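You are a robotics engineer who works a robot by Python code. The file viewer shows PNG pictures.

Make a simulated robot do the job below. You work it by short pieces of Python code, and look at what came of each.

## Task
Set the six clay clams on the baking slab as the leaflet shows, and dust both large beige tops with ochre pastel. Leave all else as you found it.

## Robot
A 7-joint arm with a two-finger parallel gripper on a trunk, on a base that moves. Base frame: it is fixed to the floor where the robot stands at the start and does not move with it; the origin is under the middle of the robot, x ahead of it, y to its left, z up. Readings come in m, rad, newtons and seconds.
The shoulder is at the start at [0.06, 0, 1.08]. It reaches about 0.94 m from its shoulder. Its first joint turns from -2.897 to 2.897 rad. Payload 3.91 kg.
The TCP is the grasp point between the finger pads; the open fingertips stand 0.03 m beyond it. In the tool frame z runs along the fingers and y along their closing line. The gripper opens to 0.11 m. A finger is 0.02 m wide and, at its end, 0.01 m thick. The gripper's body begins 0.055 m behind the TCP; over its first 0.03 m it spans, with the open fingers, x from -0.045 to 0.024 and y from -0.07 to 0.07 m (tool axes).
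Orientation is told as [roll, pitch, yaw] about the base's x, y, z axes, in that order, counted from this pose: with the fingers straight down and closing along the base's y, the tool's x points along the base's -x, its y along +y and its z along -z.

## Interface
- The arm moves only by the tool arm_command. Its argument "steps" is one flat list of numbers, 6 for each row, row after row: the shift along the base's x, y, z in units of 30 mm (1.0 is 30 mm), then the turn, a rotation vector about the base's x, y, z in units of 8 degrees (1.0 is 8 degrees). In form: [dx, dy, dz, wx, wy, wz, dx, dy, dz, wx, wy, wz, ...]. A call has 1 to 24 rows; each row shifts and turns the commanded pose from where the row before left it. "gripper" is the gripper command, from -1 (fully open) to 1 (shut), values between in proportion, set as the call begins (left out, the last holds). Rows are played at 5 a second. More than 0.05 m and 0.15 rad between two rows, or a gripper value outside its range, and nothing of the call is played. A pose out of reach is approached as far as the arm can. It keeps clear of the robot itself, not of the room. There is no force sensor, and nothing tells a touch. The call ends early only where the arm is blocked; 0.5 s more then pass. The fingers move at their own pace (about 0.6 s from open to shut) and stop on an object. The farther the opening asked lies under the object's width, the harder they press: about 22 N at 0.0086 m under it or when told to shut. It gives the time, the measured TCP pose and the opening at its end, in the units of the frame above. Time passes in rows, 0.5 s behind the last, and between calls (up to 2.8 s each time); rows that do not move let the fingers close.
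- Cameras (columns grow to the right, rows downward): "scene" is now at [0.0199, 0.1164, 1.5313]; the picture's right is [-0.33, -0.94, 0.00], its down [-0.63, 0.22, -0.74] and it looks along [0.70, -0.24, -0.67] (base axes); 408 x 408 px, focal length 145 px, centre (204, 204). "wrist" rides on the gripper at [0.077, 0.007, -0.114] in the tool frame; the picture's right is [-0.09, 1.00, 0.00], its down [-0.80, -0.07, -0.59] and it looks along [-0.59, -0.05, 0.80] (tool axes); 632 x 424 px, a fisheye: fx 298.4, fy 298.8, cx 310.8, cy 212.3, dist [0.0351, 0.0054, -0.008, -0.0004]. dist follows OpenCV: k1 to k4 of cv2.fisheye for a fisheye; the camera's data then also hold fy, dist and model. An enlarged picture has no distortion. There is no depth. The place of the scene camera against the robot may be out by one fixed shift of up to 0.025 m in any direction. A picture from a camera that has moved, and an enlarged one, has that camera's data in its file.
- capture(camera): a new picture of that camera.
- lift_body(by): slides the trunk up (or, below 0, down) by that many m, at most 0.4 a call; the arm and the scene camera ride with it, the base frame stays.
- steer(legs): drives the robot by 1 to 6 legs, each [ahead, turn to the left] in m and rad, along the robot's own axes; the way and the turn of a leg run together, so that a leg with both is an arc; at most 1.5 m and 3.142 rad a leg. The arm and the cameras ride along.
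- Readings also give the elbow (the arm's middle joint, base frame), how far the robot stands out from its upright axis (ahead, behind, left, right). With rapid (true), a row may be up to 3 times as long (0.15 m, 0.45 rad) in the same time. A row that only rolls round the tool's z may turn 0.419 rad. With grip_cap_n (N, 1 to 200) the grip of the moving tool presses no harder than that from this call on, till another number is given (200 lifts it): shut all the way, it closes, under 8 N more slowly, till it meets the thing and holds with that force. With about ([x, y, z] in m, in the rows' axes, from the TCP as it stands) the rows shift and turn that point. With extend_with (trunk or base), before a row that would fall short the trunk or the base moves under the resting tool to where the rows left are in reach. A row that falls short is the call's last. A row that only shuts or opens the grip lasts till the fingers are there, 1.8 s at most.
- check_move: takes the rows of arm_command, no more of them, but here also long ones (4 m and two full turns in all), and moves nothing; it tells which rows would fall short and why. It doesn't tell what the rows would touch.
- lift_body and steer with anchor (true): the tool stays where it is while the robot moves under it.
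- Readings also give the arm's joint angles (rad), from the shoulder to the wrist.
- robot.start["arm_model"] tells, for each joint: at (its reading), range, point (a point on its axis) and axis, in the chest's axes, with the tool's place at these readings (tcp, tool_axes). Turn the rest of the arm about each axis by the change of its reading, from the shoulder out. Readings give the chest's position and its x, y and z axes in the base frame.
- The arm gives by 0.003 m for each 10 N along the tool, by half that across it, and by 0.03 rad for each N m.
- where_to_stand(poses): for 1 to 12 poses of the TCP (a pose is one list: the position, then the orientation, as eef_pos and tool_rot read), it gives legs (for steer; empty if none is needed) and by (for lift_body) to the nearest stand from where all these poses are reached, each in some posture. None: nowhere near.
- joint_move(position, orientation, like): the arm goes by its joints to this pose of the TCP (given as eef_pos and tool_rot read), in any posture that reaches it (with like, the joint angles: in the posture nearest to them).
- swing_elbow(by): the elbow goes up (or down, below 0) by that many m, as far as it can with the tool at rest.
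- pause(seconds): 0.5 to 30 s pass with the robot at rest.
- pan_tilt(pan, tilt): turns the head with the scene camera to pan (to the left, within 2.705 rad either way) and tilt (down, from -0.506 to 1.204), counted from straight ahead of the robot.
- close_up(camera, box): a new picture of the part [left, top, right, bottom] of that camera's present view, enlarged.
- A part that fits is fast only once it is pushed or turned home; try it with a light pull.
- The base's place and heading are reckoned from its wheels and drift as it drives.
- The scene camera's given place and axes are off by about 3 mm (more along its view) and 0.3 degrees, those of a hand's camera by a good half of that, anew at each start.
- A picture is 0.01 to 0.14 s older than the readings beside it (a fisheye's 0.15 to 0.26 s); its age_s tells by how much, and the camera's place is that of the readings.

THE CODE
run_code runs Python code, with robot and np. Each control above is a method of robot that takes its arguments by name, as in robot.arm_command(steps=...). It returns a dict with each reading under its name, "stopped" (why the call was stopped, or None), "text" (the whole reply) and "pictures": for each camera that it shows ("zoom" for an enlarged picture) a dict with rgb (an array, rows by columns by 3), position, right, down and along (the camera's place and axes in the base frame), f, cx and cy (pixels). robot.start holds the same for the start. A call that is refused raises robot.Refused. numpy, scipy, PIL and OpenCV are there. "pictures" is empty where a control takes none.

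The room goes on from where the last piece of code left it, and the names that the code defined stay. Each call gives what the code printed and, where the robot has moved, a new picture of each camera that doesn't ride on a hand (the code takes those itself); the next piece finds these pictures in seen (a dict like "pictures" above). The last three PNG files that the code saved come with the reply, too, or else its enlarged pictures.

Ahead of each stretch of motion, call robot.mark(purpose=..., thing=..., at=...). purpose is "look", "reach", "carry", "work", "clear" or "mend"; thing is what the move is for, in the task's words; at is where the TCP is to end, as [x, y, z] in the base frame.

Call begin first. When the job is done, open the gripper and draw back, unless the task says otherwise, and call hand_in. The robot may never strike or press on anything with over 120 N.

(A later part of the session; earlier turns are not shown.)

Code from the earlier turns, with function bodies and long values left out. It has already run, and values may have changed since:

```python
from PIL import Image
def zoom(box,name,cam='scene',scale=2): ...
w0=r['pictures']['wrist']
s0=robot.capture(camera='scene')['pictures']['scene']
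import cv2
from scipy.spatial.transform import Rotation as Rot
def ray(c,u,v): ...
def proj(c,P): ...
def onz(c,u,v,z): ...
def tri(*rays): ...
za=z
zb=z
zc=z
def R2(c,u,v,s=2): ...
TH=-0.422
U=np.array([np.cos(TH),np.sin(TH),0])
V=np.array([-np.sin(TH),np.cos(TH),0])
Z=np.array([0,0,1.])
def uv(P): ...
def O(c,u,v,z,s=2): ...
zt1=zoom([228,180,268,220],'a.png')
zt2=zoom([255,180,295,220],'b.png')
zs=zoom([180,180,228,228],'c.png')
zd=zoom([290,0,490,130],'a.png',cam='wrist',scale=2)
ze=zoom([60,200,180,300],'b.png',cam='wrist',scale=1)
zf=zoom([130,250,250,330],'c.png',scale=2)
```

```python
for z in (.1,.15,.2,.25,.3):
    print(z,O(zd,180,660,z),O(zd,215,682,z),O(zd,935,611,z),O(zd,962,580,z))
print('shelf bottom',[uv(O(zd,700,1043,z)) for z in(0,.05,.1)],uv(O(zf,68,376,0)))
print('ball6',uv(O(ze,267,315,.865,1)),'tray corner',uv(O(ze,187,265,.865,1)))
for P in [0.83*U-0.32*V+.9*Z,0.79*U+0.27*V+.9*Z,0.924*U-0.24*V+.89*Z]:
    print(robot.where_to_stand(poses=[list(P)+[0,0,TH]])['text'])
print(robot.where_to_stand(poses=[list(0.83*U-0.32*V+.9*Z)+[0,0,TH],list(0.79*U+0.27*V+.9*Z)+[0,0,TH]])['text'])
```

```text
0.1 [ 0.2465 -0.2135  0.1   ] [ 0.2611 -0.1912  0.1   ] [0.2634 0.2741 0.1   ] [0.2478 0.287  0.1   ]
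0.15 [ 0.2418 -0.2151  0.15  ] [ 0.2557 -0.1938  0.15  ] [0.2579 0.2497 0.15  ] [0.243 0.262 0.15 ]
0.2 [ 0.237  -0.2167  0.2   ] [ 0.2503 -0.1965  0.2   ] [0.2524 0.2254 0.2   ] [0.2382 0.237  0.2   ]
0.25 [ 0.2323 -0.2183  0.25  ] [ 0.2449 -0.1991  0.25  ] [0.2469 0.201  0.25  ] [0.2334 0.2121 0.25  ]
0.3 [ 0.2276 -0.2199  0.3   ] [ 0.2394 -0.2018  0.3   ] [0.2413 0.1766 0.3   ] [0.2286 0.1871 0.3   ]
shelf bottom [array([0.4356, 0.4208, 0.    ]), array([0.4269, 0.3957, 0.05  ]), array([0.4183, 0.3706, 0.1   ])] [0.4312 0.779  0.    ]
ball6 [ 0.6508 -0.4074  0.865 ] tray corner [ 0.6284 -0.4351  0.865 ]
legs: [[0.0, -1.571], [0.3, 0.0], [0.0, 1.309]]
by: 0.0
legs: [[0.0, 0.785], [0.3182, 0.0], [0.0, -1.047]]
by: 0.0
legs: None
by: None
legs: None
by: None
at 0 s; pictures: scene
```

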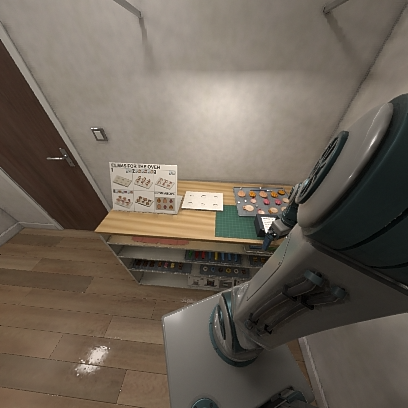

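```python
robot.mark(purpose='reach',thing='clam bottoms on the tray',at=list(0.372*U-0.253*V+1.056*Z))
r=robot.steer(legs=[[0,-0.422],[0.152,0]])
print(r['text'])
s1=robot.capture(camera='scene')['pictures']['scene']
print({k:v for k,v in s1.items() if k!='rgb'})
w1=robot.capture(camera='wrist')['pictures']['wrist']
Image.fromarray(w1['rgb']).resize((1264,848),Image.LANCZOS).save('a.png')
```

```text
t: 2.9
eef_pos: [0.2352, -0.3802, 1.0559]
tool_rot: [0.002, -0.002, -0.418]
grip_width: 0.1102
joint angles: [0.182, -0.099, -0.782, 2.354, -0.093, 0.86, -0.901]
elbow: [0.1644, -0.0978, 1.4622]
trunk travel left (down, up): [-0.525, 0.085]
robot x, y, heading: [0.134, -0.0612, -0.422]
stands out: [0.28, 0.25, 0.258, 0.323]
chest position: [0.1357, -0.06, 1.0796]
chest axes: [[0.9137, -0.4064, -0.0003], [0.4064, 0.9137, 0.0], [0.0002, -0.0001, 1.0]]
head pan, tilt: [-0.335, 0.735]
{'position': array([0.2014, 0.0384, 1.5313]), 'right': array([-0.6841, -0.7293,  0.0001]), 'down': array([-0.4895,  0.4591, -0.7413]), 'along': array([ 0.5406, -0.5072, -0.6711]), 'f': 145.3, 'cx': 204.0, 'cy': 204.0, 'age_s': 0.025}
at 3 s; pictures: scene, a.png
```

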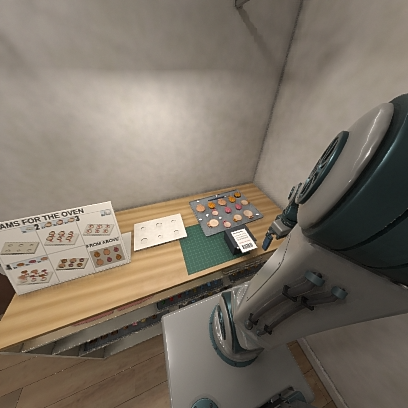

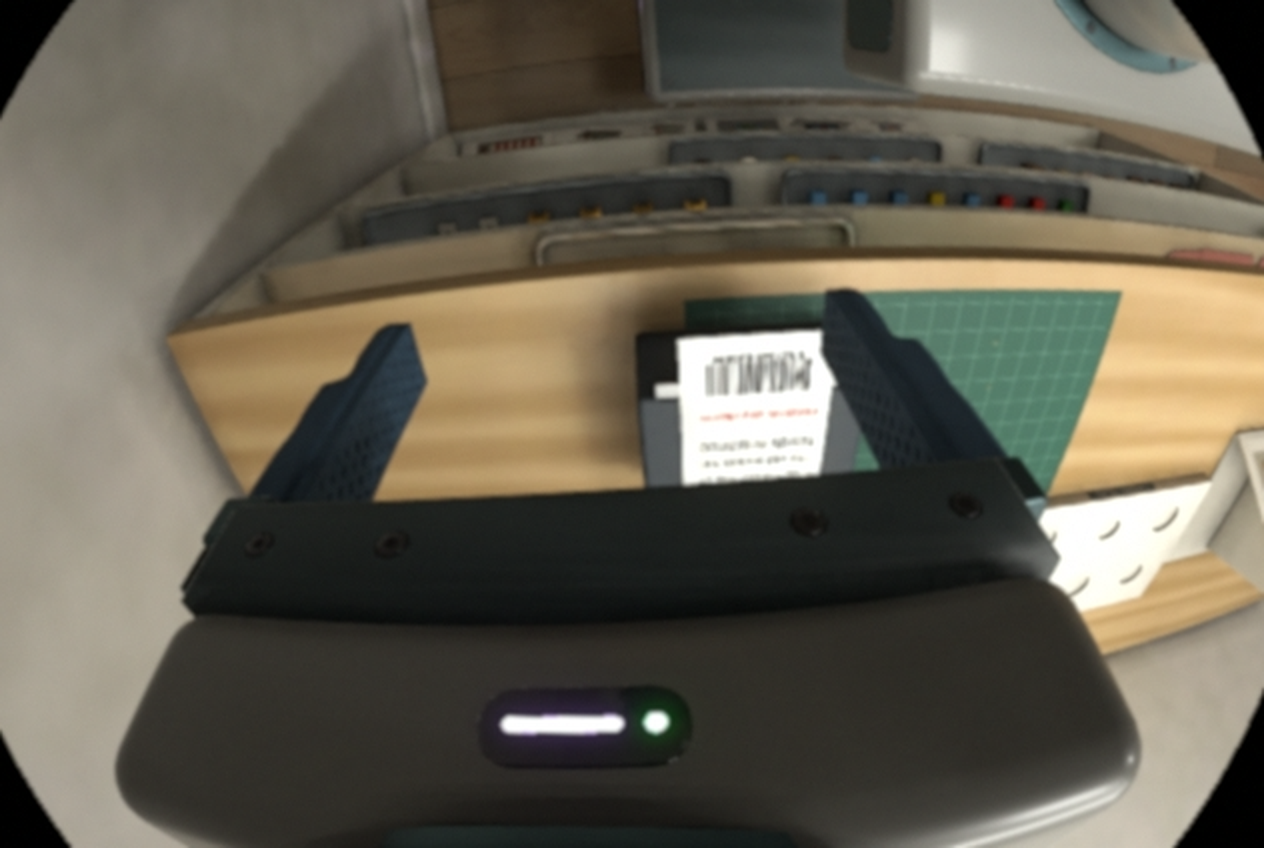

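```python
sT=zoom([186,178,266,258],'a.png',scale=3)
sS=zoom([128,200,194,266],'b.png',scale=3)
sL=zoom([0,190,135,300],'c.png',scale=3)
```

```text
at 3 s; pictures: a.png, b.png, c.png
```

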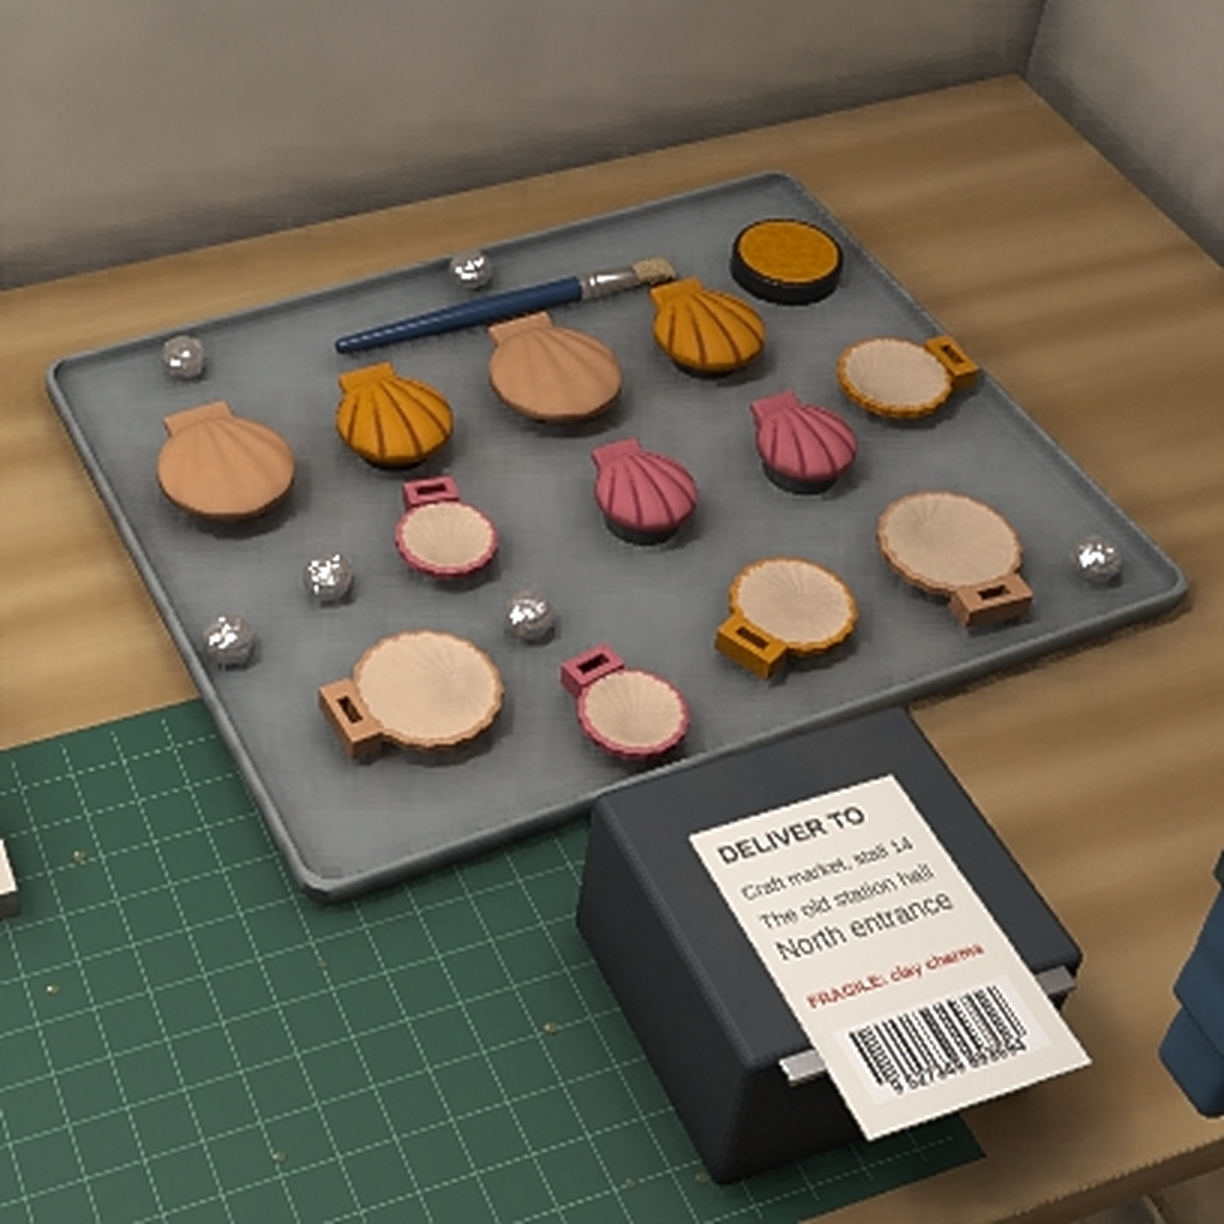

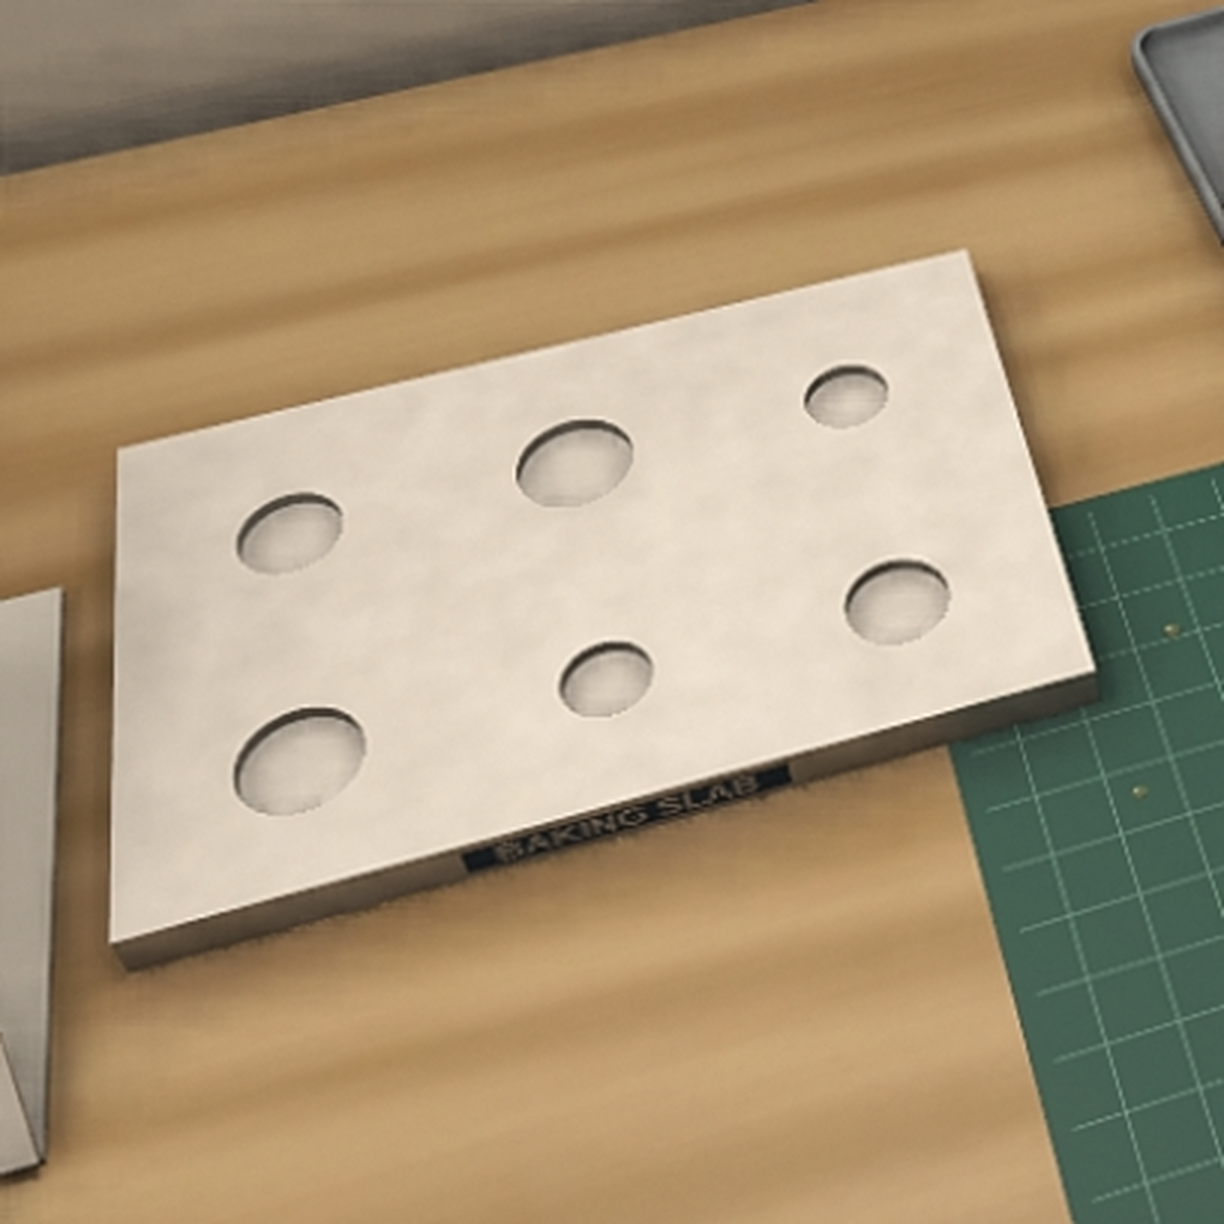

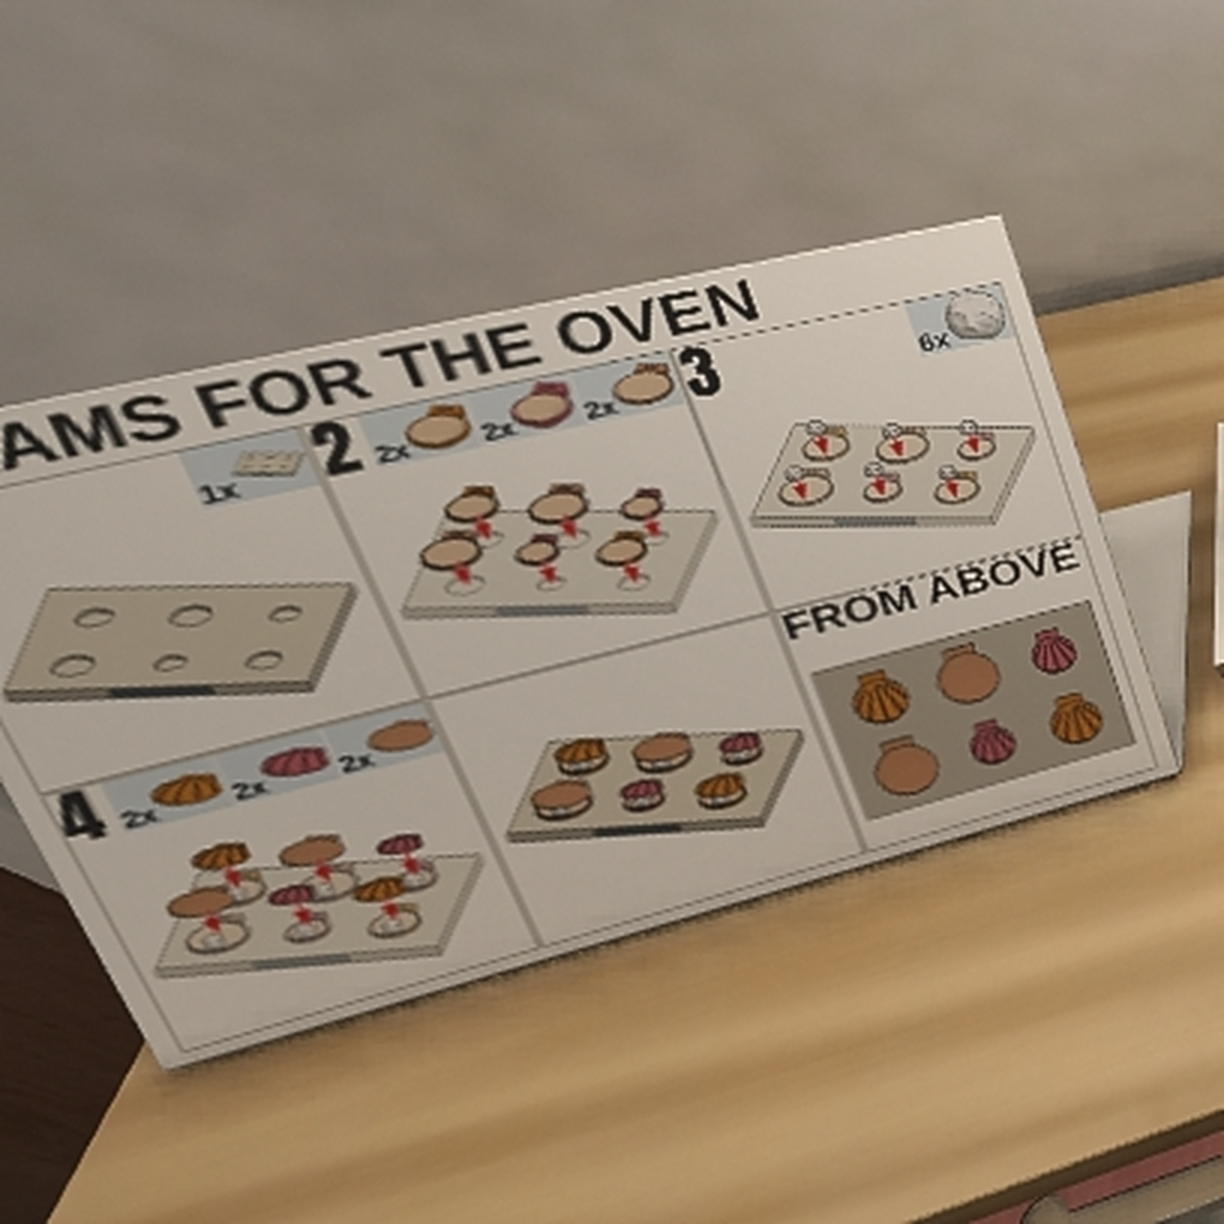

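```python
def T2(a,b): 
    P,e=tri(a,b); return uv(P),np.round(e[0],4)
# first leaflet zoom camera: box [105,150,185,230]
c0=dict(s0); c0['f']=s0['f']*5.1; c0['cx']=(204-105)*5.1; c0['cy']=(204-150)*5.1
print('leaf top right',T2(ray(c0,369,79),R2(sL,1001,215,3)))
print('leaf bot right',T2(ray(c0,368,328),R2(sL,1178,775,3)))
print('leaf foot back',T2(R2(zs,49,268),R2(sS,63,588,3)))
for n,a,b in [('FL',(25,473),(110,942)),('FR',(731,519),(1095,670)),('BR',(728,226),(966,249)),('BL',(109,191),(118,449))]:
    print(n,T2(R2(zs,*a),R2(sS,*b,3)), uv(O(sS,*b,.868,3)))
holes={'BL':(290,533),'BM':(575,462),'BR':(846,397),'FL':(300,761),'FM':(606,679),'FR':(897,602)}
for n,b in holes.items(): print(n,uv(O(sS,*b,.868,3)))
bots={'B1':((428,689),(349,709)),'P1':((447,537),(431,490)),'P2':((633,712),(593,664)),'O1':((794,605),(750,638)),'B2':((949,541),(991,595)),'O2':((895,375),(950,353))}
for n,(a,b) in bots.items():
    A=uv(O(sT,*a,.870,3));B=uv(O(sT,*b,.872,3));d=B-A
    print(n,A,B,np.degrees(np.arctan2(d[1],d[0])).round(1),np.linalg.norm(d[:2]).round(4))
for n,a,b,c in [('B1slot',zt1,(333,563),(349,709)),('P1slot',zt1,(517,375),(431,490)),('P2slot',zt1,(647,601),(593,664)),('O1slot',zt2,(314,631),(750,638)),('ball3',zt1,(219,461),(229,640)),('ball1',zt1,(271,172),(184,357)),('topB1hinge',zt1,(223,222),(164,416)),('pastel',zt2,(545,246),(787,250))]:
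    print(n,T2(R2(a,*b),R2(sT,*c,3)))
```

```text
leaf top right (array([0.7266, 0.3364, 1.1335]), np.float64(0.0017))
leaf bot right (array([0.5714, 0.3338, 0.888 ]), np.float64(0.0021))
leaf foot back (array([0.7668, 0.3369, 0.8763]), np.float64(0.0009))
FL (array([0.6296, 0.318 , 0.8887]), np.float64(0.0011)) [0.6447 0.3256 0.868 ]
FR (array([0.6326, 0.0526, 0.8838]), np.float64(0.001)) [0.6438 0.0521 0.868 ]
BR (array([0.8125, 0.0521, 0.8821]), np.float64(0.0011)) [0.8264 0.0518 0.868 ]
BL (array([0.806 , 0.3177, 0.8887]), np.float64(0.0013)) [0.8269 0.3255 0.868 ]
BL [0.7741 0.2749 0.868 ]
BM [0.7742 0.1886 0.868 ]
BR [0.7733 0.1026 0.868 ]
FL [0.6875 0.2749 0.868 ]
FM [0.6875 0.1888 0.868 ]
FR [0.6872 0.1026 0.868 ]
B1 [ 0.6811 -0.1213  0.87  ] [ 0.6802 -0.0882  0.872 ] 91.7 0.0331
P1 [ 0.7549 -0.1594  0.87  ] [ 0.781  -0.1626  0.872 ] -7.1 0.0263
P2 [ 0.6449 -0.1913  0.87  ] [ 0.6704 -0.1862  0.872 ] 11.3 0.0261
O1 [ 0.6741 -0.2769  0.87  ] [ 0.6626 -0.2506  0.872 ] 113.8 0.0287
B2 [ 0.6851 -0.3551  0.87  ] [ 0.6516 -0.3534  0.872 ] 177.1 0.0335
O2 [ 0.7834 -0.3879  0.87  ] [ 0.7867 -0.4177  0.872 ] -83.8 0.03
B1slot (array([ 0.6706, -0.0851,  0.8845]), np.float64(0.0008))
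P1slot (array([ 0.7689, -0.1579,  0.8854]), np.float64(0.0008))
P2slot (array([ 0.6595, -0.1801,  0.8866]), np.float64(0.0005))
O1slot (array([ 0.6533, -0.2446,  0.8849]), np.float64(0.001))
ball3 (array([ 0.722 , -0.0545,  0.8799]), np.float64(0.0009))
ball1 (array([ 0.8927, -0.0892,  0.876 ]), np.float64(0.0012))
topB1hinge (array([ 0.8511, -0.0671,  0.8826]), np.float64(0.0008))
pastel (array([ 0.8779, -0.3856,  0.8721]), np.float64(0.0009))
at 3 s; pictures: none, as the robot has not moved
```

```python
R0=np.diag([-1.,1,-1])
def Rtool(rpy): return Rot.from_euler('xyz',rpy).as_matrix()@R0
st=r
Pt=np.array(r['eef_pos']);Rt=Rtool(r['tool_rot'])
def totool(o,d,P=Pt,R=Rt): return R.T@(o-P),R.T@d
o,d=totool(np.array(w1['position']),np.array(w1['along']));print(o,d)
def onx(u,v,x,ax=0):
    o,d=totool(*R2(w1,u,v));return o+d*(x-o[ax])/d[ax]
for u,v in [(225,503),(1010,460),(185,595),(1058,560),(118,760),(1140,750),(195,618),(1045,580)]:
    print((u,v),[onx(u,v,x) for x in(.015,.024,.035)])
print('finger',[onx(u,v,-.055,1) for u,v in[(410,325),(427,382),(375,498)]],[onx(u,v,.055,1) for u,v in[(826,292),(823,350),(880,468)]])
sG=zoom([252,185,320,253],'a.png',scale=3)
print(proj(sG,Pt)*3,proj(sG,Pt+Rt@[0,.055,.03])*3)
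```

```text
[ 0.0748  0.0059 -0.1163] [-0.5892 -0.0535  0.8062]
(225, 503) [array([ 0.015 , -0.0717, -0.0499]), array([ 0.024 , -0.0601, -0.0599]), array([ 0.035 , -0.0458, -0.0721])]
(1010, 460) [array([ 0.015 ,  0.0637, -0.0515]), array([ 0.024 ,  0.055 , -0.0613]), array([ 0.035 ,  0.0444, -0.0732])]
(185, 595) [array([ 0.015 , -0.068 , -0.0712]), array([ 0.024 , -0.0569, -0.078 ]), array([ 0.035 , -0.0433, -0.0863])]
(1058, 560) [array([ 0.015 ,  0.0606, -0.0729]), array([ 0.024 ,  0.0524, -0.0794]), array([ 0.035 ,  0.0423, -0.0874])]
(118, 760) [array([ 0.015 , -0.0649, -0.1   ]), array([ 0.024 , -0.0543, -0.1025]), array([ 0.035 , -0.0413, -0.1055])]
(1140, 750) [array([ 0.015 ,  0.058 , -0.1019]), array([ 0.024 ,  0.0502, -0.1041]), array([ 0.035 ,  0.0406, -0.1067])]
(195, 618) [array([ 0.015 , -0.0632, -0.0754]), array([ 0.024 , -0.0528, -0.0816]), array([ 0.035 , -0.0401, -0.0891])]
(1045, 580) [array([ 0.015 ,  0.0567, -0.0757]), array([ 0.024 ,  0.049 , -0.0818]), array([ 0.035 ,  0.0397, -0.0893])]
finger [array([ 0.0135, -0.055 ,  0.0178]), array([-0.0041, -0.055 ,  0.0178]), array([-0.005 , -0.055 , -0.0275])] [array([0.0086, 0.055 , 0.0285]), array([-0.0083,  0.055 ,  0.0265]), array([-0.0105,  0.055 , -0.0222])]
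[ 477.9812 1025.5118] [ 217.4659 1178.4412]
at 3 s; pictures: a.png
```

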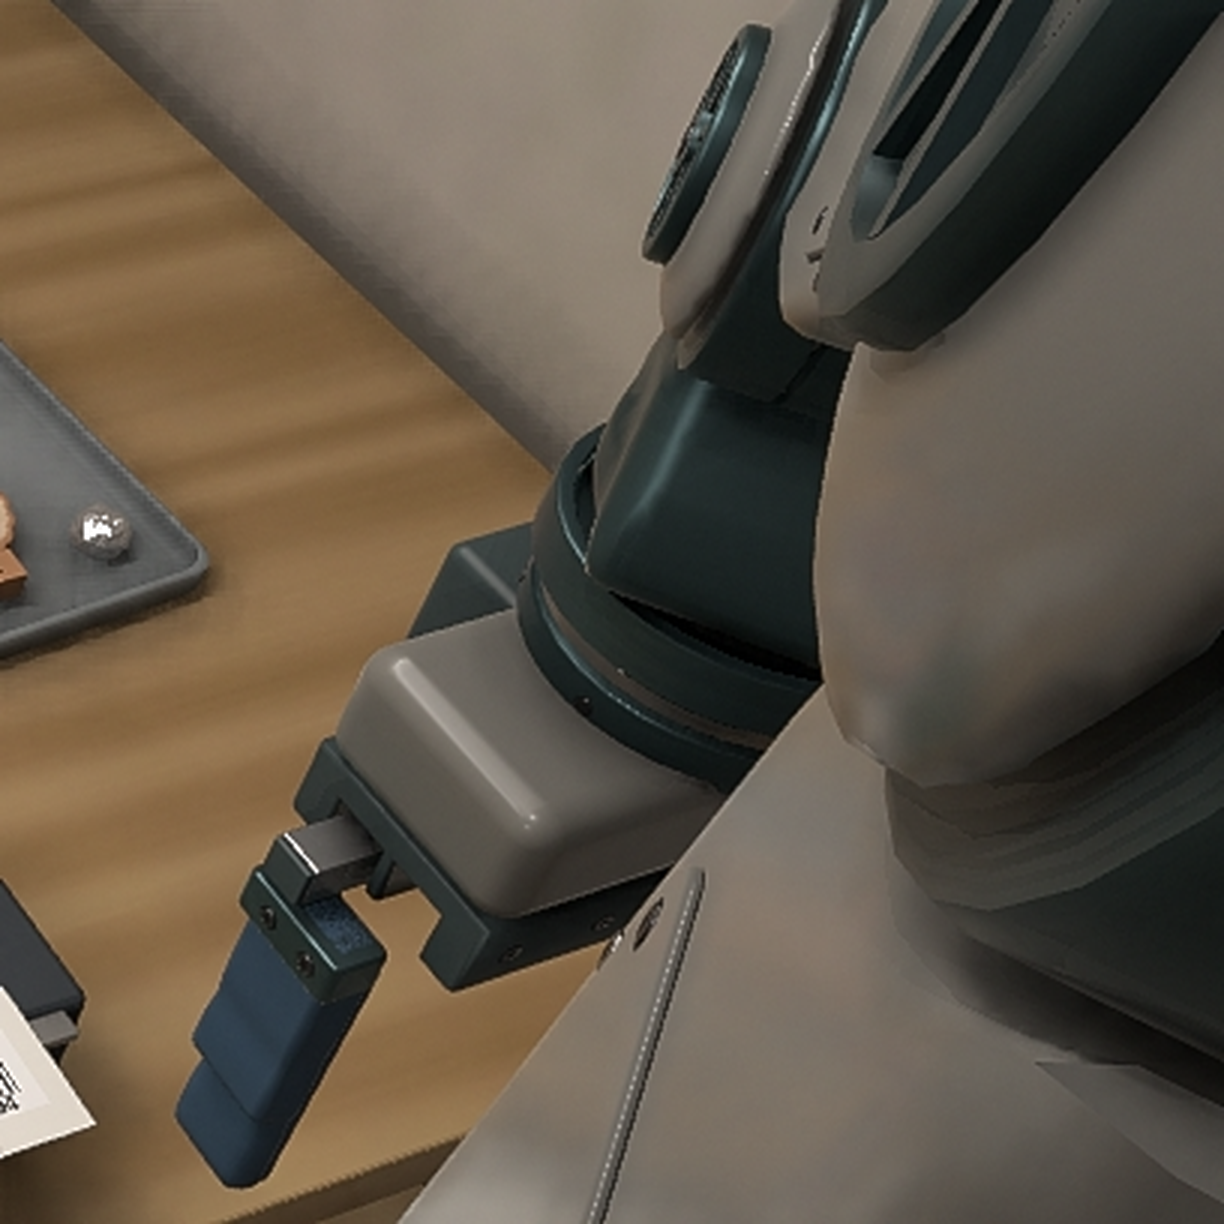

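```python
print({k:v for k,v in w1.items() if k!='rgb'})
print({k:v for k,v in w0.items() if k!='rgb'})
def camR(c): 
    M=np.array([c['right'],c['down'],c['along']]).T
    u_,_,vt=np.linalg.svd(M);return u_@vt
am=robot.start['arm_model']
P0=np.array([0,0,1.08])+np.array(am['tcp']);R00=np.array(am['tool_axes']).T
print(R00.T@(w0['position']-P0),R00.T@camR(w0))
Rz=Rot.from_euler('z',-0.4185).as_matrix()
print('base from scene cam',s1['position']-Rz@s0['position'],'from wrist cam',w1['position']-Rz@w0['position'])
print(Rot.from_matrix(camR(w1)@camR(w0).T).as_rotvec(),Rot.from_matrix(camR(s1)@camR(s0).T).as_rotvec())
for i in range(3):
    r=robot.capture(camera='wrist');print(r['pictures']['wrist']['position'],r.keys())
```

```text
{'position': array([ 0.1689, -0.3446,  1.1721]), 'right': array([ 0.4845,  0.8748, -0.    ]), 'down': array([ 0.7043, -0.3901,  0.5932]), 'along': array([ 0.5189, -0.2873, -0.8051]), 'f': 298.4, 'cx': 310.8, 'cy': 212.3, 'fy': 298.8, 'dist': array([ 0.0351,  0.0054, -0.008 , -0.0004]), 'model': 'fisheye', 'age_s': 0.203}
{'position': array([ 0.1451, -0.2479,  1.1703]), 'right': array([0.0902, 0.9959, 0.001 ]), 'down': array([ 0.8005, -0.0731,  0.5948]), 'along': array([ 0.5925, -0.0528, -0.8038]), 'f': 298.4, 'cx': 310.8, 'cy': 212.3, 'fy': 298.8, 'dist': array([ 0.0351,  0.0054, -0.008 , -0.0004]), 'model': 'fisheye', 'age_s': 0.206}
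[ 0.0767  0.0057 -0.1142] [[-0.0901 -0.8004 -0.5927]
 [ 0.9959 -0.0731 -0.0526]
 [-0.0012 -0.595   0.8037]]
base from scene cam [ 0.1359 -0.0599  0.    ] from wrist cam [ 0.1371 -0.0591  0.0018]
[-0.0003  0.0023 -0.4155] [ 0.      0.0002 -0.4185]
[ 0.1689 -0.3446  1.1721] dict_keys(['stopped', 'text', 'taken', 'pictures'])
[ 0.1689 -0.3446  1.1721] dict_keys(['stopped', 'text', 'taken', 'pictures'])
[ 0.1689 -0.3446  1.1721] dict_keys(['stopped', 'text', 'taken', 'pictures'])
at 3 s; pictures: none, as the robot has not moved
```

```python
RT=Rot.from_euler('z',TH).as_matrix()   # table->base
def Rq(q): return Rot.from_euler('xyz',[q[5],q[4],q[3]]).as_matrix()@R0   # tool in table frame
def qbase(q): return RT@np.array(q[:3])
Pb=np.array([0.1359,-0.0599,1.08])+Rz@np.array(am['tcp'])
Q=np.r_[RT.T@Pb,-0.4185-TH,0,0]
D=np.pi/180
def gcmd(w): return float(np.clip(1-2*w/0.11,-1,1))
def plan(wps,v=0.04,w=0.135,blend=0.03,vend=None,q0=None):
    pts=[np.array(Q if q0 is None else q0,float)]+[np.array(list(p)+[0]*(6-len(p)),float) for p in wps]
    def dist(a,b):
        ang=Rot.from_matrix(Rq(b)@Rq(a).T).magnitude() if np.abs(b[3:]-a[3:]).max()<1 else np.linalg.norm(b[3:]-a[3:])
        return max(np.linalg.norm(b[:3]-a[:3])/v,ang/w)
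    dense=[pts[0]]
    for i in range(1,len(pts)):
        if i<len(pts)-1:
            a,b,c=pts[i-1],pts[i],pts[i+1]
            f1=min(.5,blend/max(1e-9,np.linalg.norm(b[:3]-a[:3])));f2=min(.5,blend/max(1e-9,np.linalg.norm(c[:3]-b[:3])))
            p=b+(a-b)*f1;n=b+(c-b)*f2;s=dense[-1]
            dense+= [s+(p-s)*t for t in np.linspace(0,1,41)[1:]]
            dense+= [(1-t)**2*p+2*t*(1-t)*b+t*t*n for t in np.linspace(0,1,21)[1:]]
        else:
            s=dense[-1];dense+=[s+(pts[i]-s)*t for t in np.linspace(0,1,41)[1:]]
    dense=np.array(dense)
    S=np.r_[0,np.cumsum([dist(a,b)+1e-9 for a,b in zip(dense[:-1],dense[1:])])]
    L=S[-1]
    n=1
    while True:
        k=np.arange(n)+1.; sp=np.minimum(1,np.minimum(k/2.0,(n+1-k)/2.5))
        if sp.sum()>=L-1e-6: break
        n+=1
    s=np.cumsum(sp)/sp.sum()*L
    return [pts[0]]+[np.array([np.interp(x,S,dense[:,j]) for j in range(6)]) for x in s]
def rows_of(qs):
    out=[]
    for a,b in zip(qs[:-1],qs[1:]):
        out.append(np.r_[RT@(b[:3]-a[:3])/0.03,RT@Rot.from_matrix(Rq(b)@Rq(a).T).as_rotvec()/(8*D)])
    return out
LOG=[]
def meas(r):
    P=RT.T@np.array(r['eef_pos']);Rm=RT.T@Rtool(r['tool_rot']);return P,Rm
def report(r):
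    P,Rm=meas(r)
    print('t',r['t'],'cmd',Q[:3],(Q[3:]/D).round(1),'| meas-cmd mm',((P-Q[:3])*1e3).round(1),'rot mrad',(Rot.from_matrix(Rm@Rq(Q).T).as_rotvec()*1e3).round(1),'grip',r['grip_width'],'stopped',r['stopped'])
    print('   joints',r['joint angles'],'elbow',uv(np.array(r['elbow'])),'chest z',r['chest position'][2])
def play(qs,grip=None,**kw):
    global Q,last
    rows=rows_of(qs);i=0
    while i<len(rows):
        n=len(rows)-i
        n=n if n<=24 else int(np.ceil(n/np.ceil(n/24)))
        a=dict(steps=[float(x) for row in rows[i:i+n] for x in row],**kw)
        if grip is not None: a['gripper']=gcmd(grip)
        last=robot.arm_command(**a);i+=n;Q=qs[i].copy();LOG.append((Q.copy(),last))
        if last['stopped']: print(last['text']);break
    report(last);return last
def go(wps,grip=None,cap=None,**kw):
    ex={} if cap is None else {'grip_cap_n':cap}
    return play(plan(wps,**kw),grip,**ex)
def hold(grip,n=1,cap=None):
    ex={} if cap is None else {'grip_cap_n':cap}
    return play([Q.copy()]*(n+1),grip,**ex)
def chk(wps,**kw):
    qs=plan(wps,**kw)
    if len(qs)>25: qs=[qs[int(round(i))] for i in np.linspace(0,len(qs)-1,25)]
    print(robot.check_move(steps=[float(x) for row in rows_of(qs) for x in row])['text'])
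def mark(p,t,q): robot.mark(purpose=p,thing=t,at=[float(x) for x in qbase(q)])
print(Q)
chk([[.68,-.18,1.04,-5*D],[.755,-.159,.89,-7*D]])
mark('reach','pink clam bottom',[.755,-.159,.89])
go([[.69,-.175,1.03,-5*D]])
W={}
def wpic(name,save=None):
    c=robot.capture(camera='wrist')['pictures']['wrist'];c['Q']=Q.copy();c['grip']=last['grip_width'];c['r']=last;W[name]=c
    if save: Image.fromarray(c['rgb']).resize((1264,848),Image.LANCZOS).save(save)
    return c
wpic('a1','a.png');
```

```text
[ 0.3712 -0.2518  1.0561  0.0035  0.      0.    ]
every row is in reach
t 5.2 cmd [ 0.69  -0.175  1.03 ] [-5.  0.  0.] | meas-cmd mm [-0.6 -1.7  0.7] rot mrad [-0.7  3.1  5.3] grip 0.1102 stopped None
   joints [-0.028, 0.517, -0.518, 1.709, 0.293, 0.998, -0.508] elbow [ 0.4246 -0.0134  1.3962] chest z 1.0808
at 5 s; pictures: scene, a.png
```

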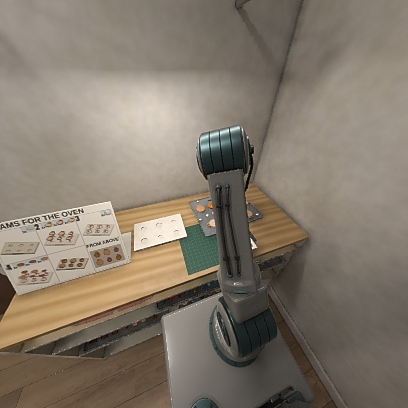

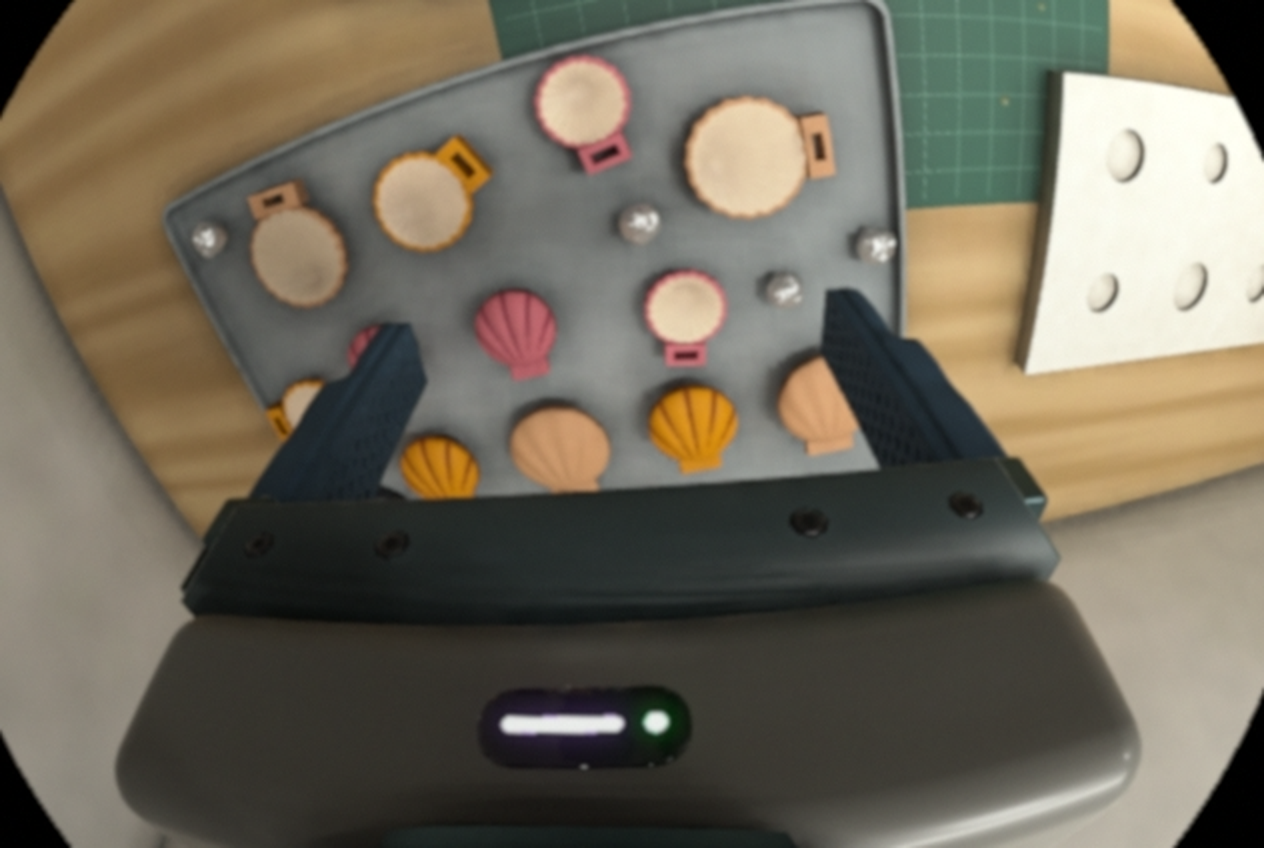

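```python
from PIL import ImageDraw
# hand-eye (tool frame), first guess from the start reading
HE_p=np.array([0.0767,0.0062,-0.1142]); HE_R=R00.T@camR(w0)
def cam_from(c,P,R):
    d={k:c[k] for k in c if k in('f','fy','cx','cy','dist','model','rgb')}
    d.update(position=P,right=R[:,0],down=R[:,1],along=R[:,2]);return d
def pose_cmd(q): return q[:3]+Rq(q)@HE_p,Rq(q)@HE_R
def pose_read(c): return RT.T@np.array(c['position']),RT.T@camR(c)
def tiles(name,boxes):
    v=W[name];v.setdefault('tiles',[])
    for b in boxes:
        v['tiles'].append(robot.close_up(camera='wrist',box=[float(x) for x in b])['pictures']['zoom'])
def tile_at(name,P,size=105):
    v=W[name];c=cam_from(v,*vpose(name));p=proj(c,P)
    l=np.clip(p[0]-size/2,0,632-size);t=np.clip(p[1]-size/2,0,424-size)
    tiles(name,[[l,t,l+size,t+size]]);return len(v['tiles'])-1
def vpose(name):
    v=W[name];return v['pose'] if 'pose' in v else pose_cmd(v['Q'])
def sample(name,Pts,pose=None):
    v=W[name];P,R=pose or vpose(name)
    sh=Pts.shape[:-1]
    out=np.zeros(sh+(3,),np.float32);best=np.full(sh,-1.)
    ref=None
    for i,t in enumerate([v]+v.get('tiles',[])):
        c=cam_from(t,P,R);p=proj(c,Pts).astype(np.float32);h,w=t['rgb'].shape[:2]
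        off=0.5*PIXOFF
        im=cv2.remap(t['rgb'],p[...,0]-off,p[...,1]-off,cv2.INTER_CUBIC).astype(np.float32)
        m=np.minimum(np.minimum(p[...,0],w-1-p[...,0]),np.minimum(p[...,1],h-1-p[...,1]))
        sc=np.where(m>2,(0 if i==0 else 1+m/1000.+t['f']/1e4),-2)
        k=sc>best;out[k]=im[k];best[k]=sc[k]
    return out.clip(0,255).astype(np.uint8)
PIXOFF=1
def ortho(name,c,half,z,res=None,grid=0.01,n=800,pose=None):
    hu,hv=(half,half) if np.isscalar(half) else half
    res=res or 2*max(hu,hv)/n
    us=c[0]+hu-(np.arange(int(round(2*hu/res)))+.5)*res;vs=c[1]+hv-(np.arange(int(round(2*hv/res)))+.5)*res
    Pts=np.stack([np.repeat(us[:,None],len(vs),1),np.repeat(vs[None],len(us),0),np.full((len(us),len(vs)),z)],-1)
    a=sample(name,Pts,pose)
    im=Image.fromarray(a)
    if grid:
        d=ImageDraw.Draw(im)
        for g in np.arange(np.ceil((c[0]-hu)/grid),(c[0]+hu)/grid):
            y=(c[0]+hu-g*grid)/res;d.line([(0,y),(8,y)],fill=(255,255,0));d.text((10,y-5),'%.0f'%(g*grid*1e3),fill=(255,255,0))
            for h in np.arange(np.ceil((c[1]-hv)/grid),(c[1]+hv)/grid):
                x=(c[1]+hv-h*grid)/res;d.line([(x-2,y),(x+2,y)],fill=(0,255,255));d.line([(x,y-2),(x,y+2)],fill=(0,255,255))
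        for h in np.arange(np.ceil((c[1]-hv)/grid),(c[1]+hv)/grid):
            x=(c[1]+hv-h*grid)/res;d.text((x-10,2),'%.0f'%(h*grid*1e3),fill=(255,255,0))
    return im,a,us,vs
tiles('a1',[[x,y,x+130,y+130] for y in(10,125) for x in(70,180,290,390)]+[[490,20,630,200]])
print([(t['f'],t['cx'],t['cy']) for t in W['a1']['tiles']])
print(pose_cmd(Q)[0],pose_read(W['a1'])[0],Rot.from_matrix(pose_read(W['a1'])[1]@pose_cmd(Q)[1].T).as_rotvec())
ortho('a1',(.76,-.24),(.16,.21),.870,n=1260,grid=.02)[0].save('a.png')
Image.fromarray(W['a1']['tiles'][6]['rgb']).resize((1264,1264),Image.LANCZOS).save('b.png')
Image.fromarray(W['a1']['tiles'][2]['rgb']).resize((1264,1264),Image.LANCZOS).save('c.png')
```

```text
[(741.8, 924.5, 799.0), (1054.1, 606.0, 891.3), (1089.8, 116.7, 900.6), (875.4, -241.8, 847.9), (962.9, 1005.2, 411.2), (1329.5, 635.4, 426.0), (1364.1, 97.3, 427.0), (1090.7, -296.4, 416.9), (301.2, -14.1, 645.7)]
[ 0.6141 -0.1621  1.1442] [ 0.6142 -0.1636  1.1457] [-0.0013  0.0039  0.006 ]
at 5 s; pictures: a.png, b.png, c.png
```

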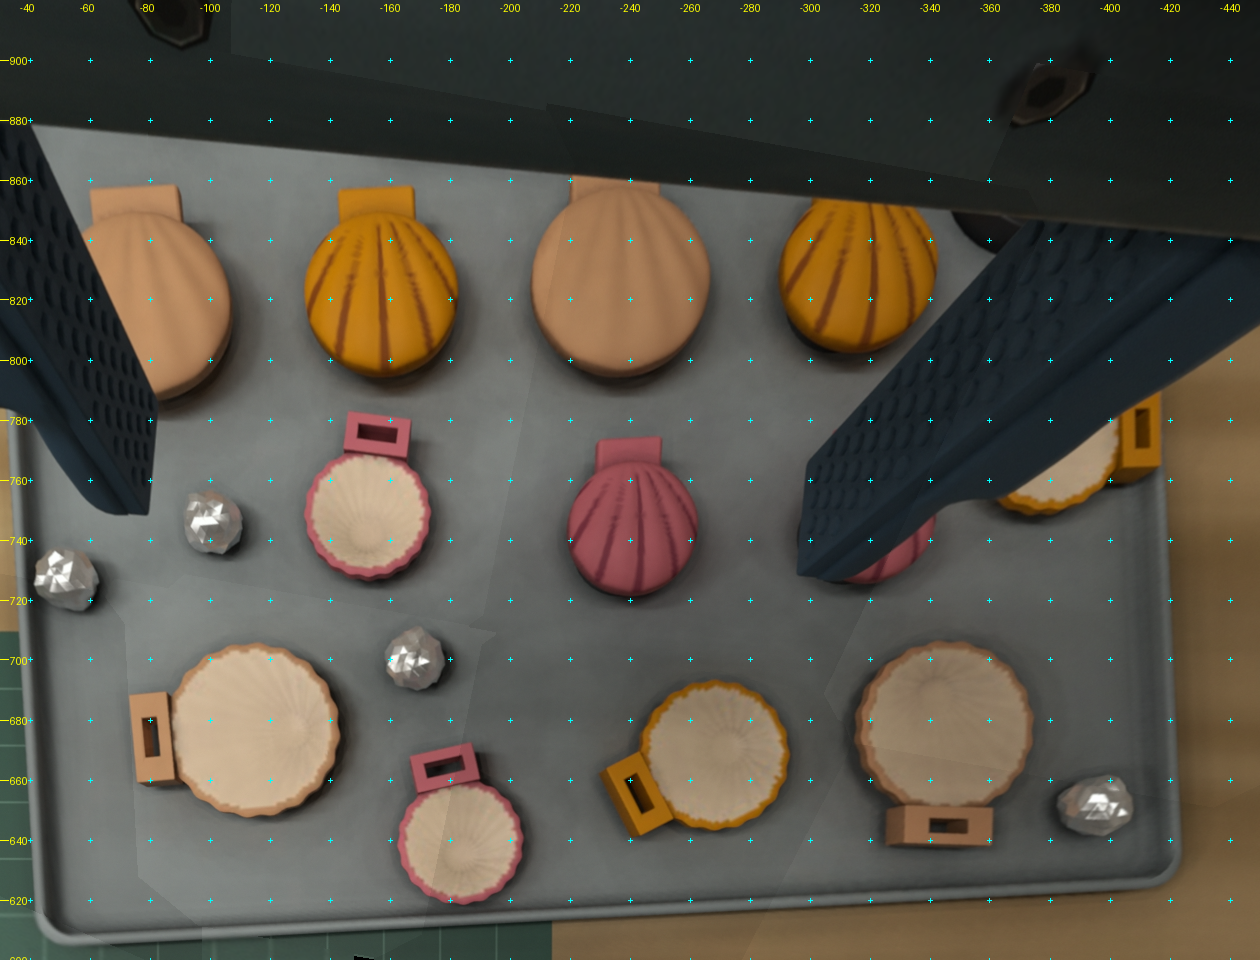

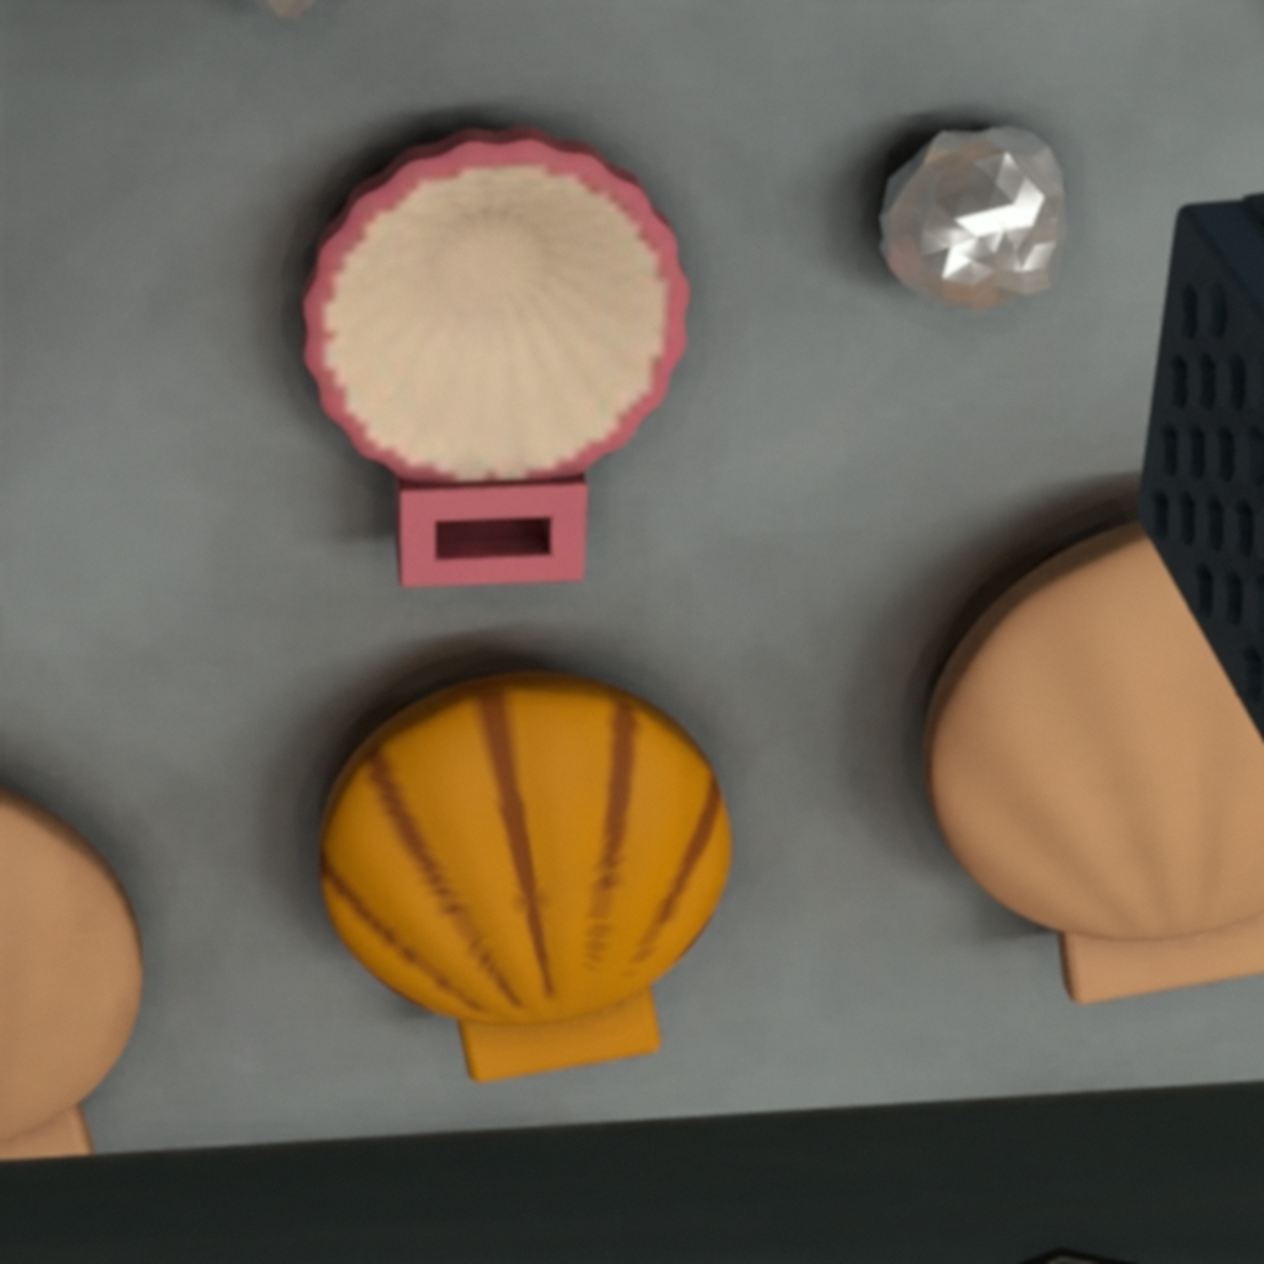

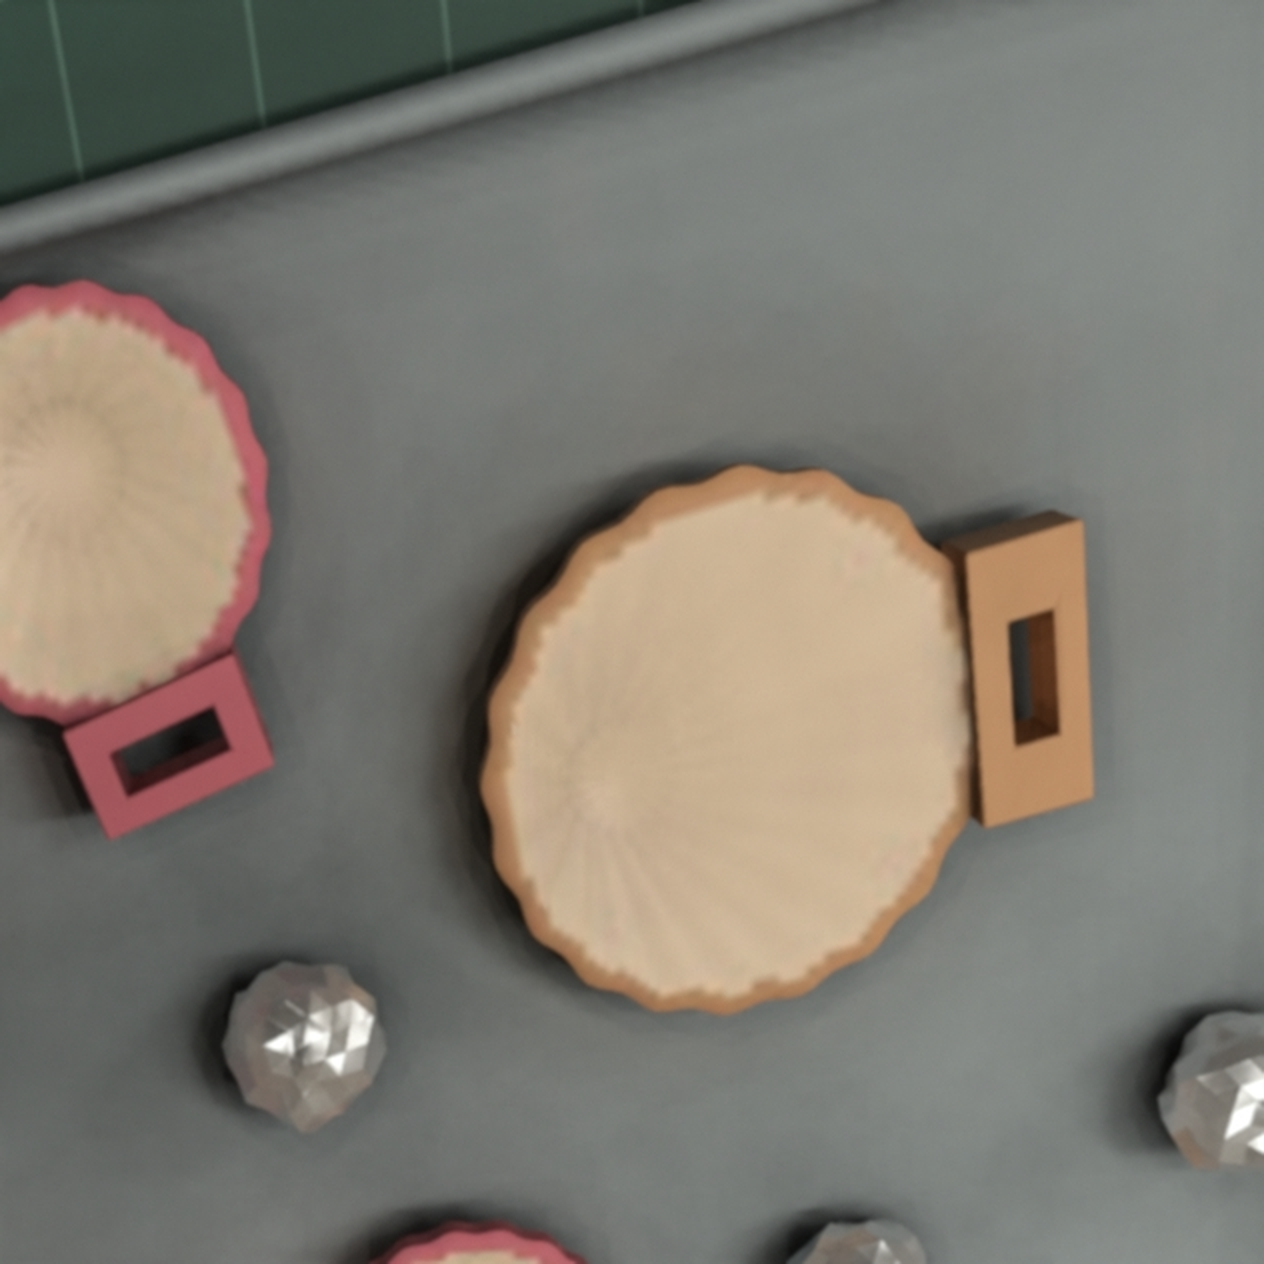

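```python
fL=zoom([120,150,225,255],'a.png',cam='wrist');fR=zoom([400,135,505,240],'b.png',cam='wrist')
print([(t['f'],t['cx'],t['cy']) for t in(fL,fR)])
```

```text
[(1416.0, 1049.3, 370.5), (1382.8, -425.8, 452.0)]
at 5 s; pictures: a.png, b.png
```

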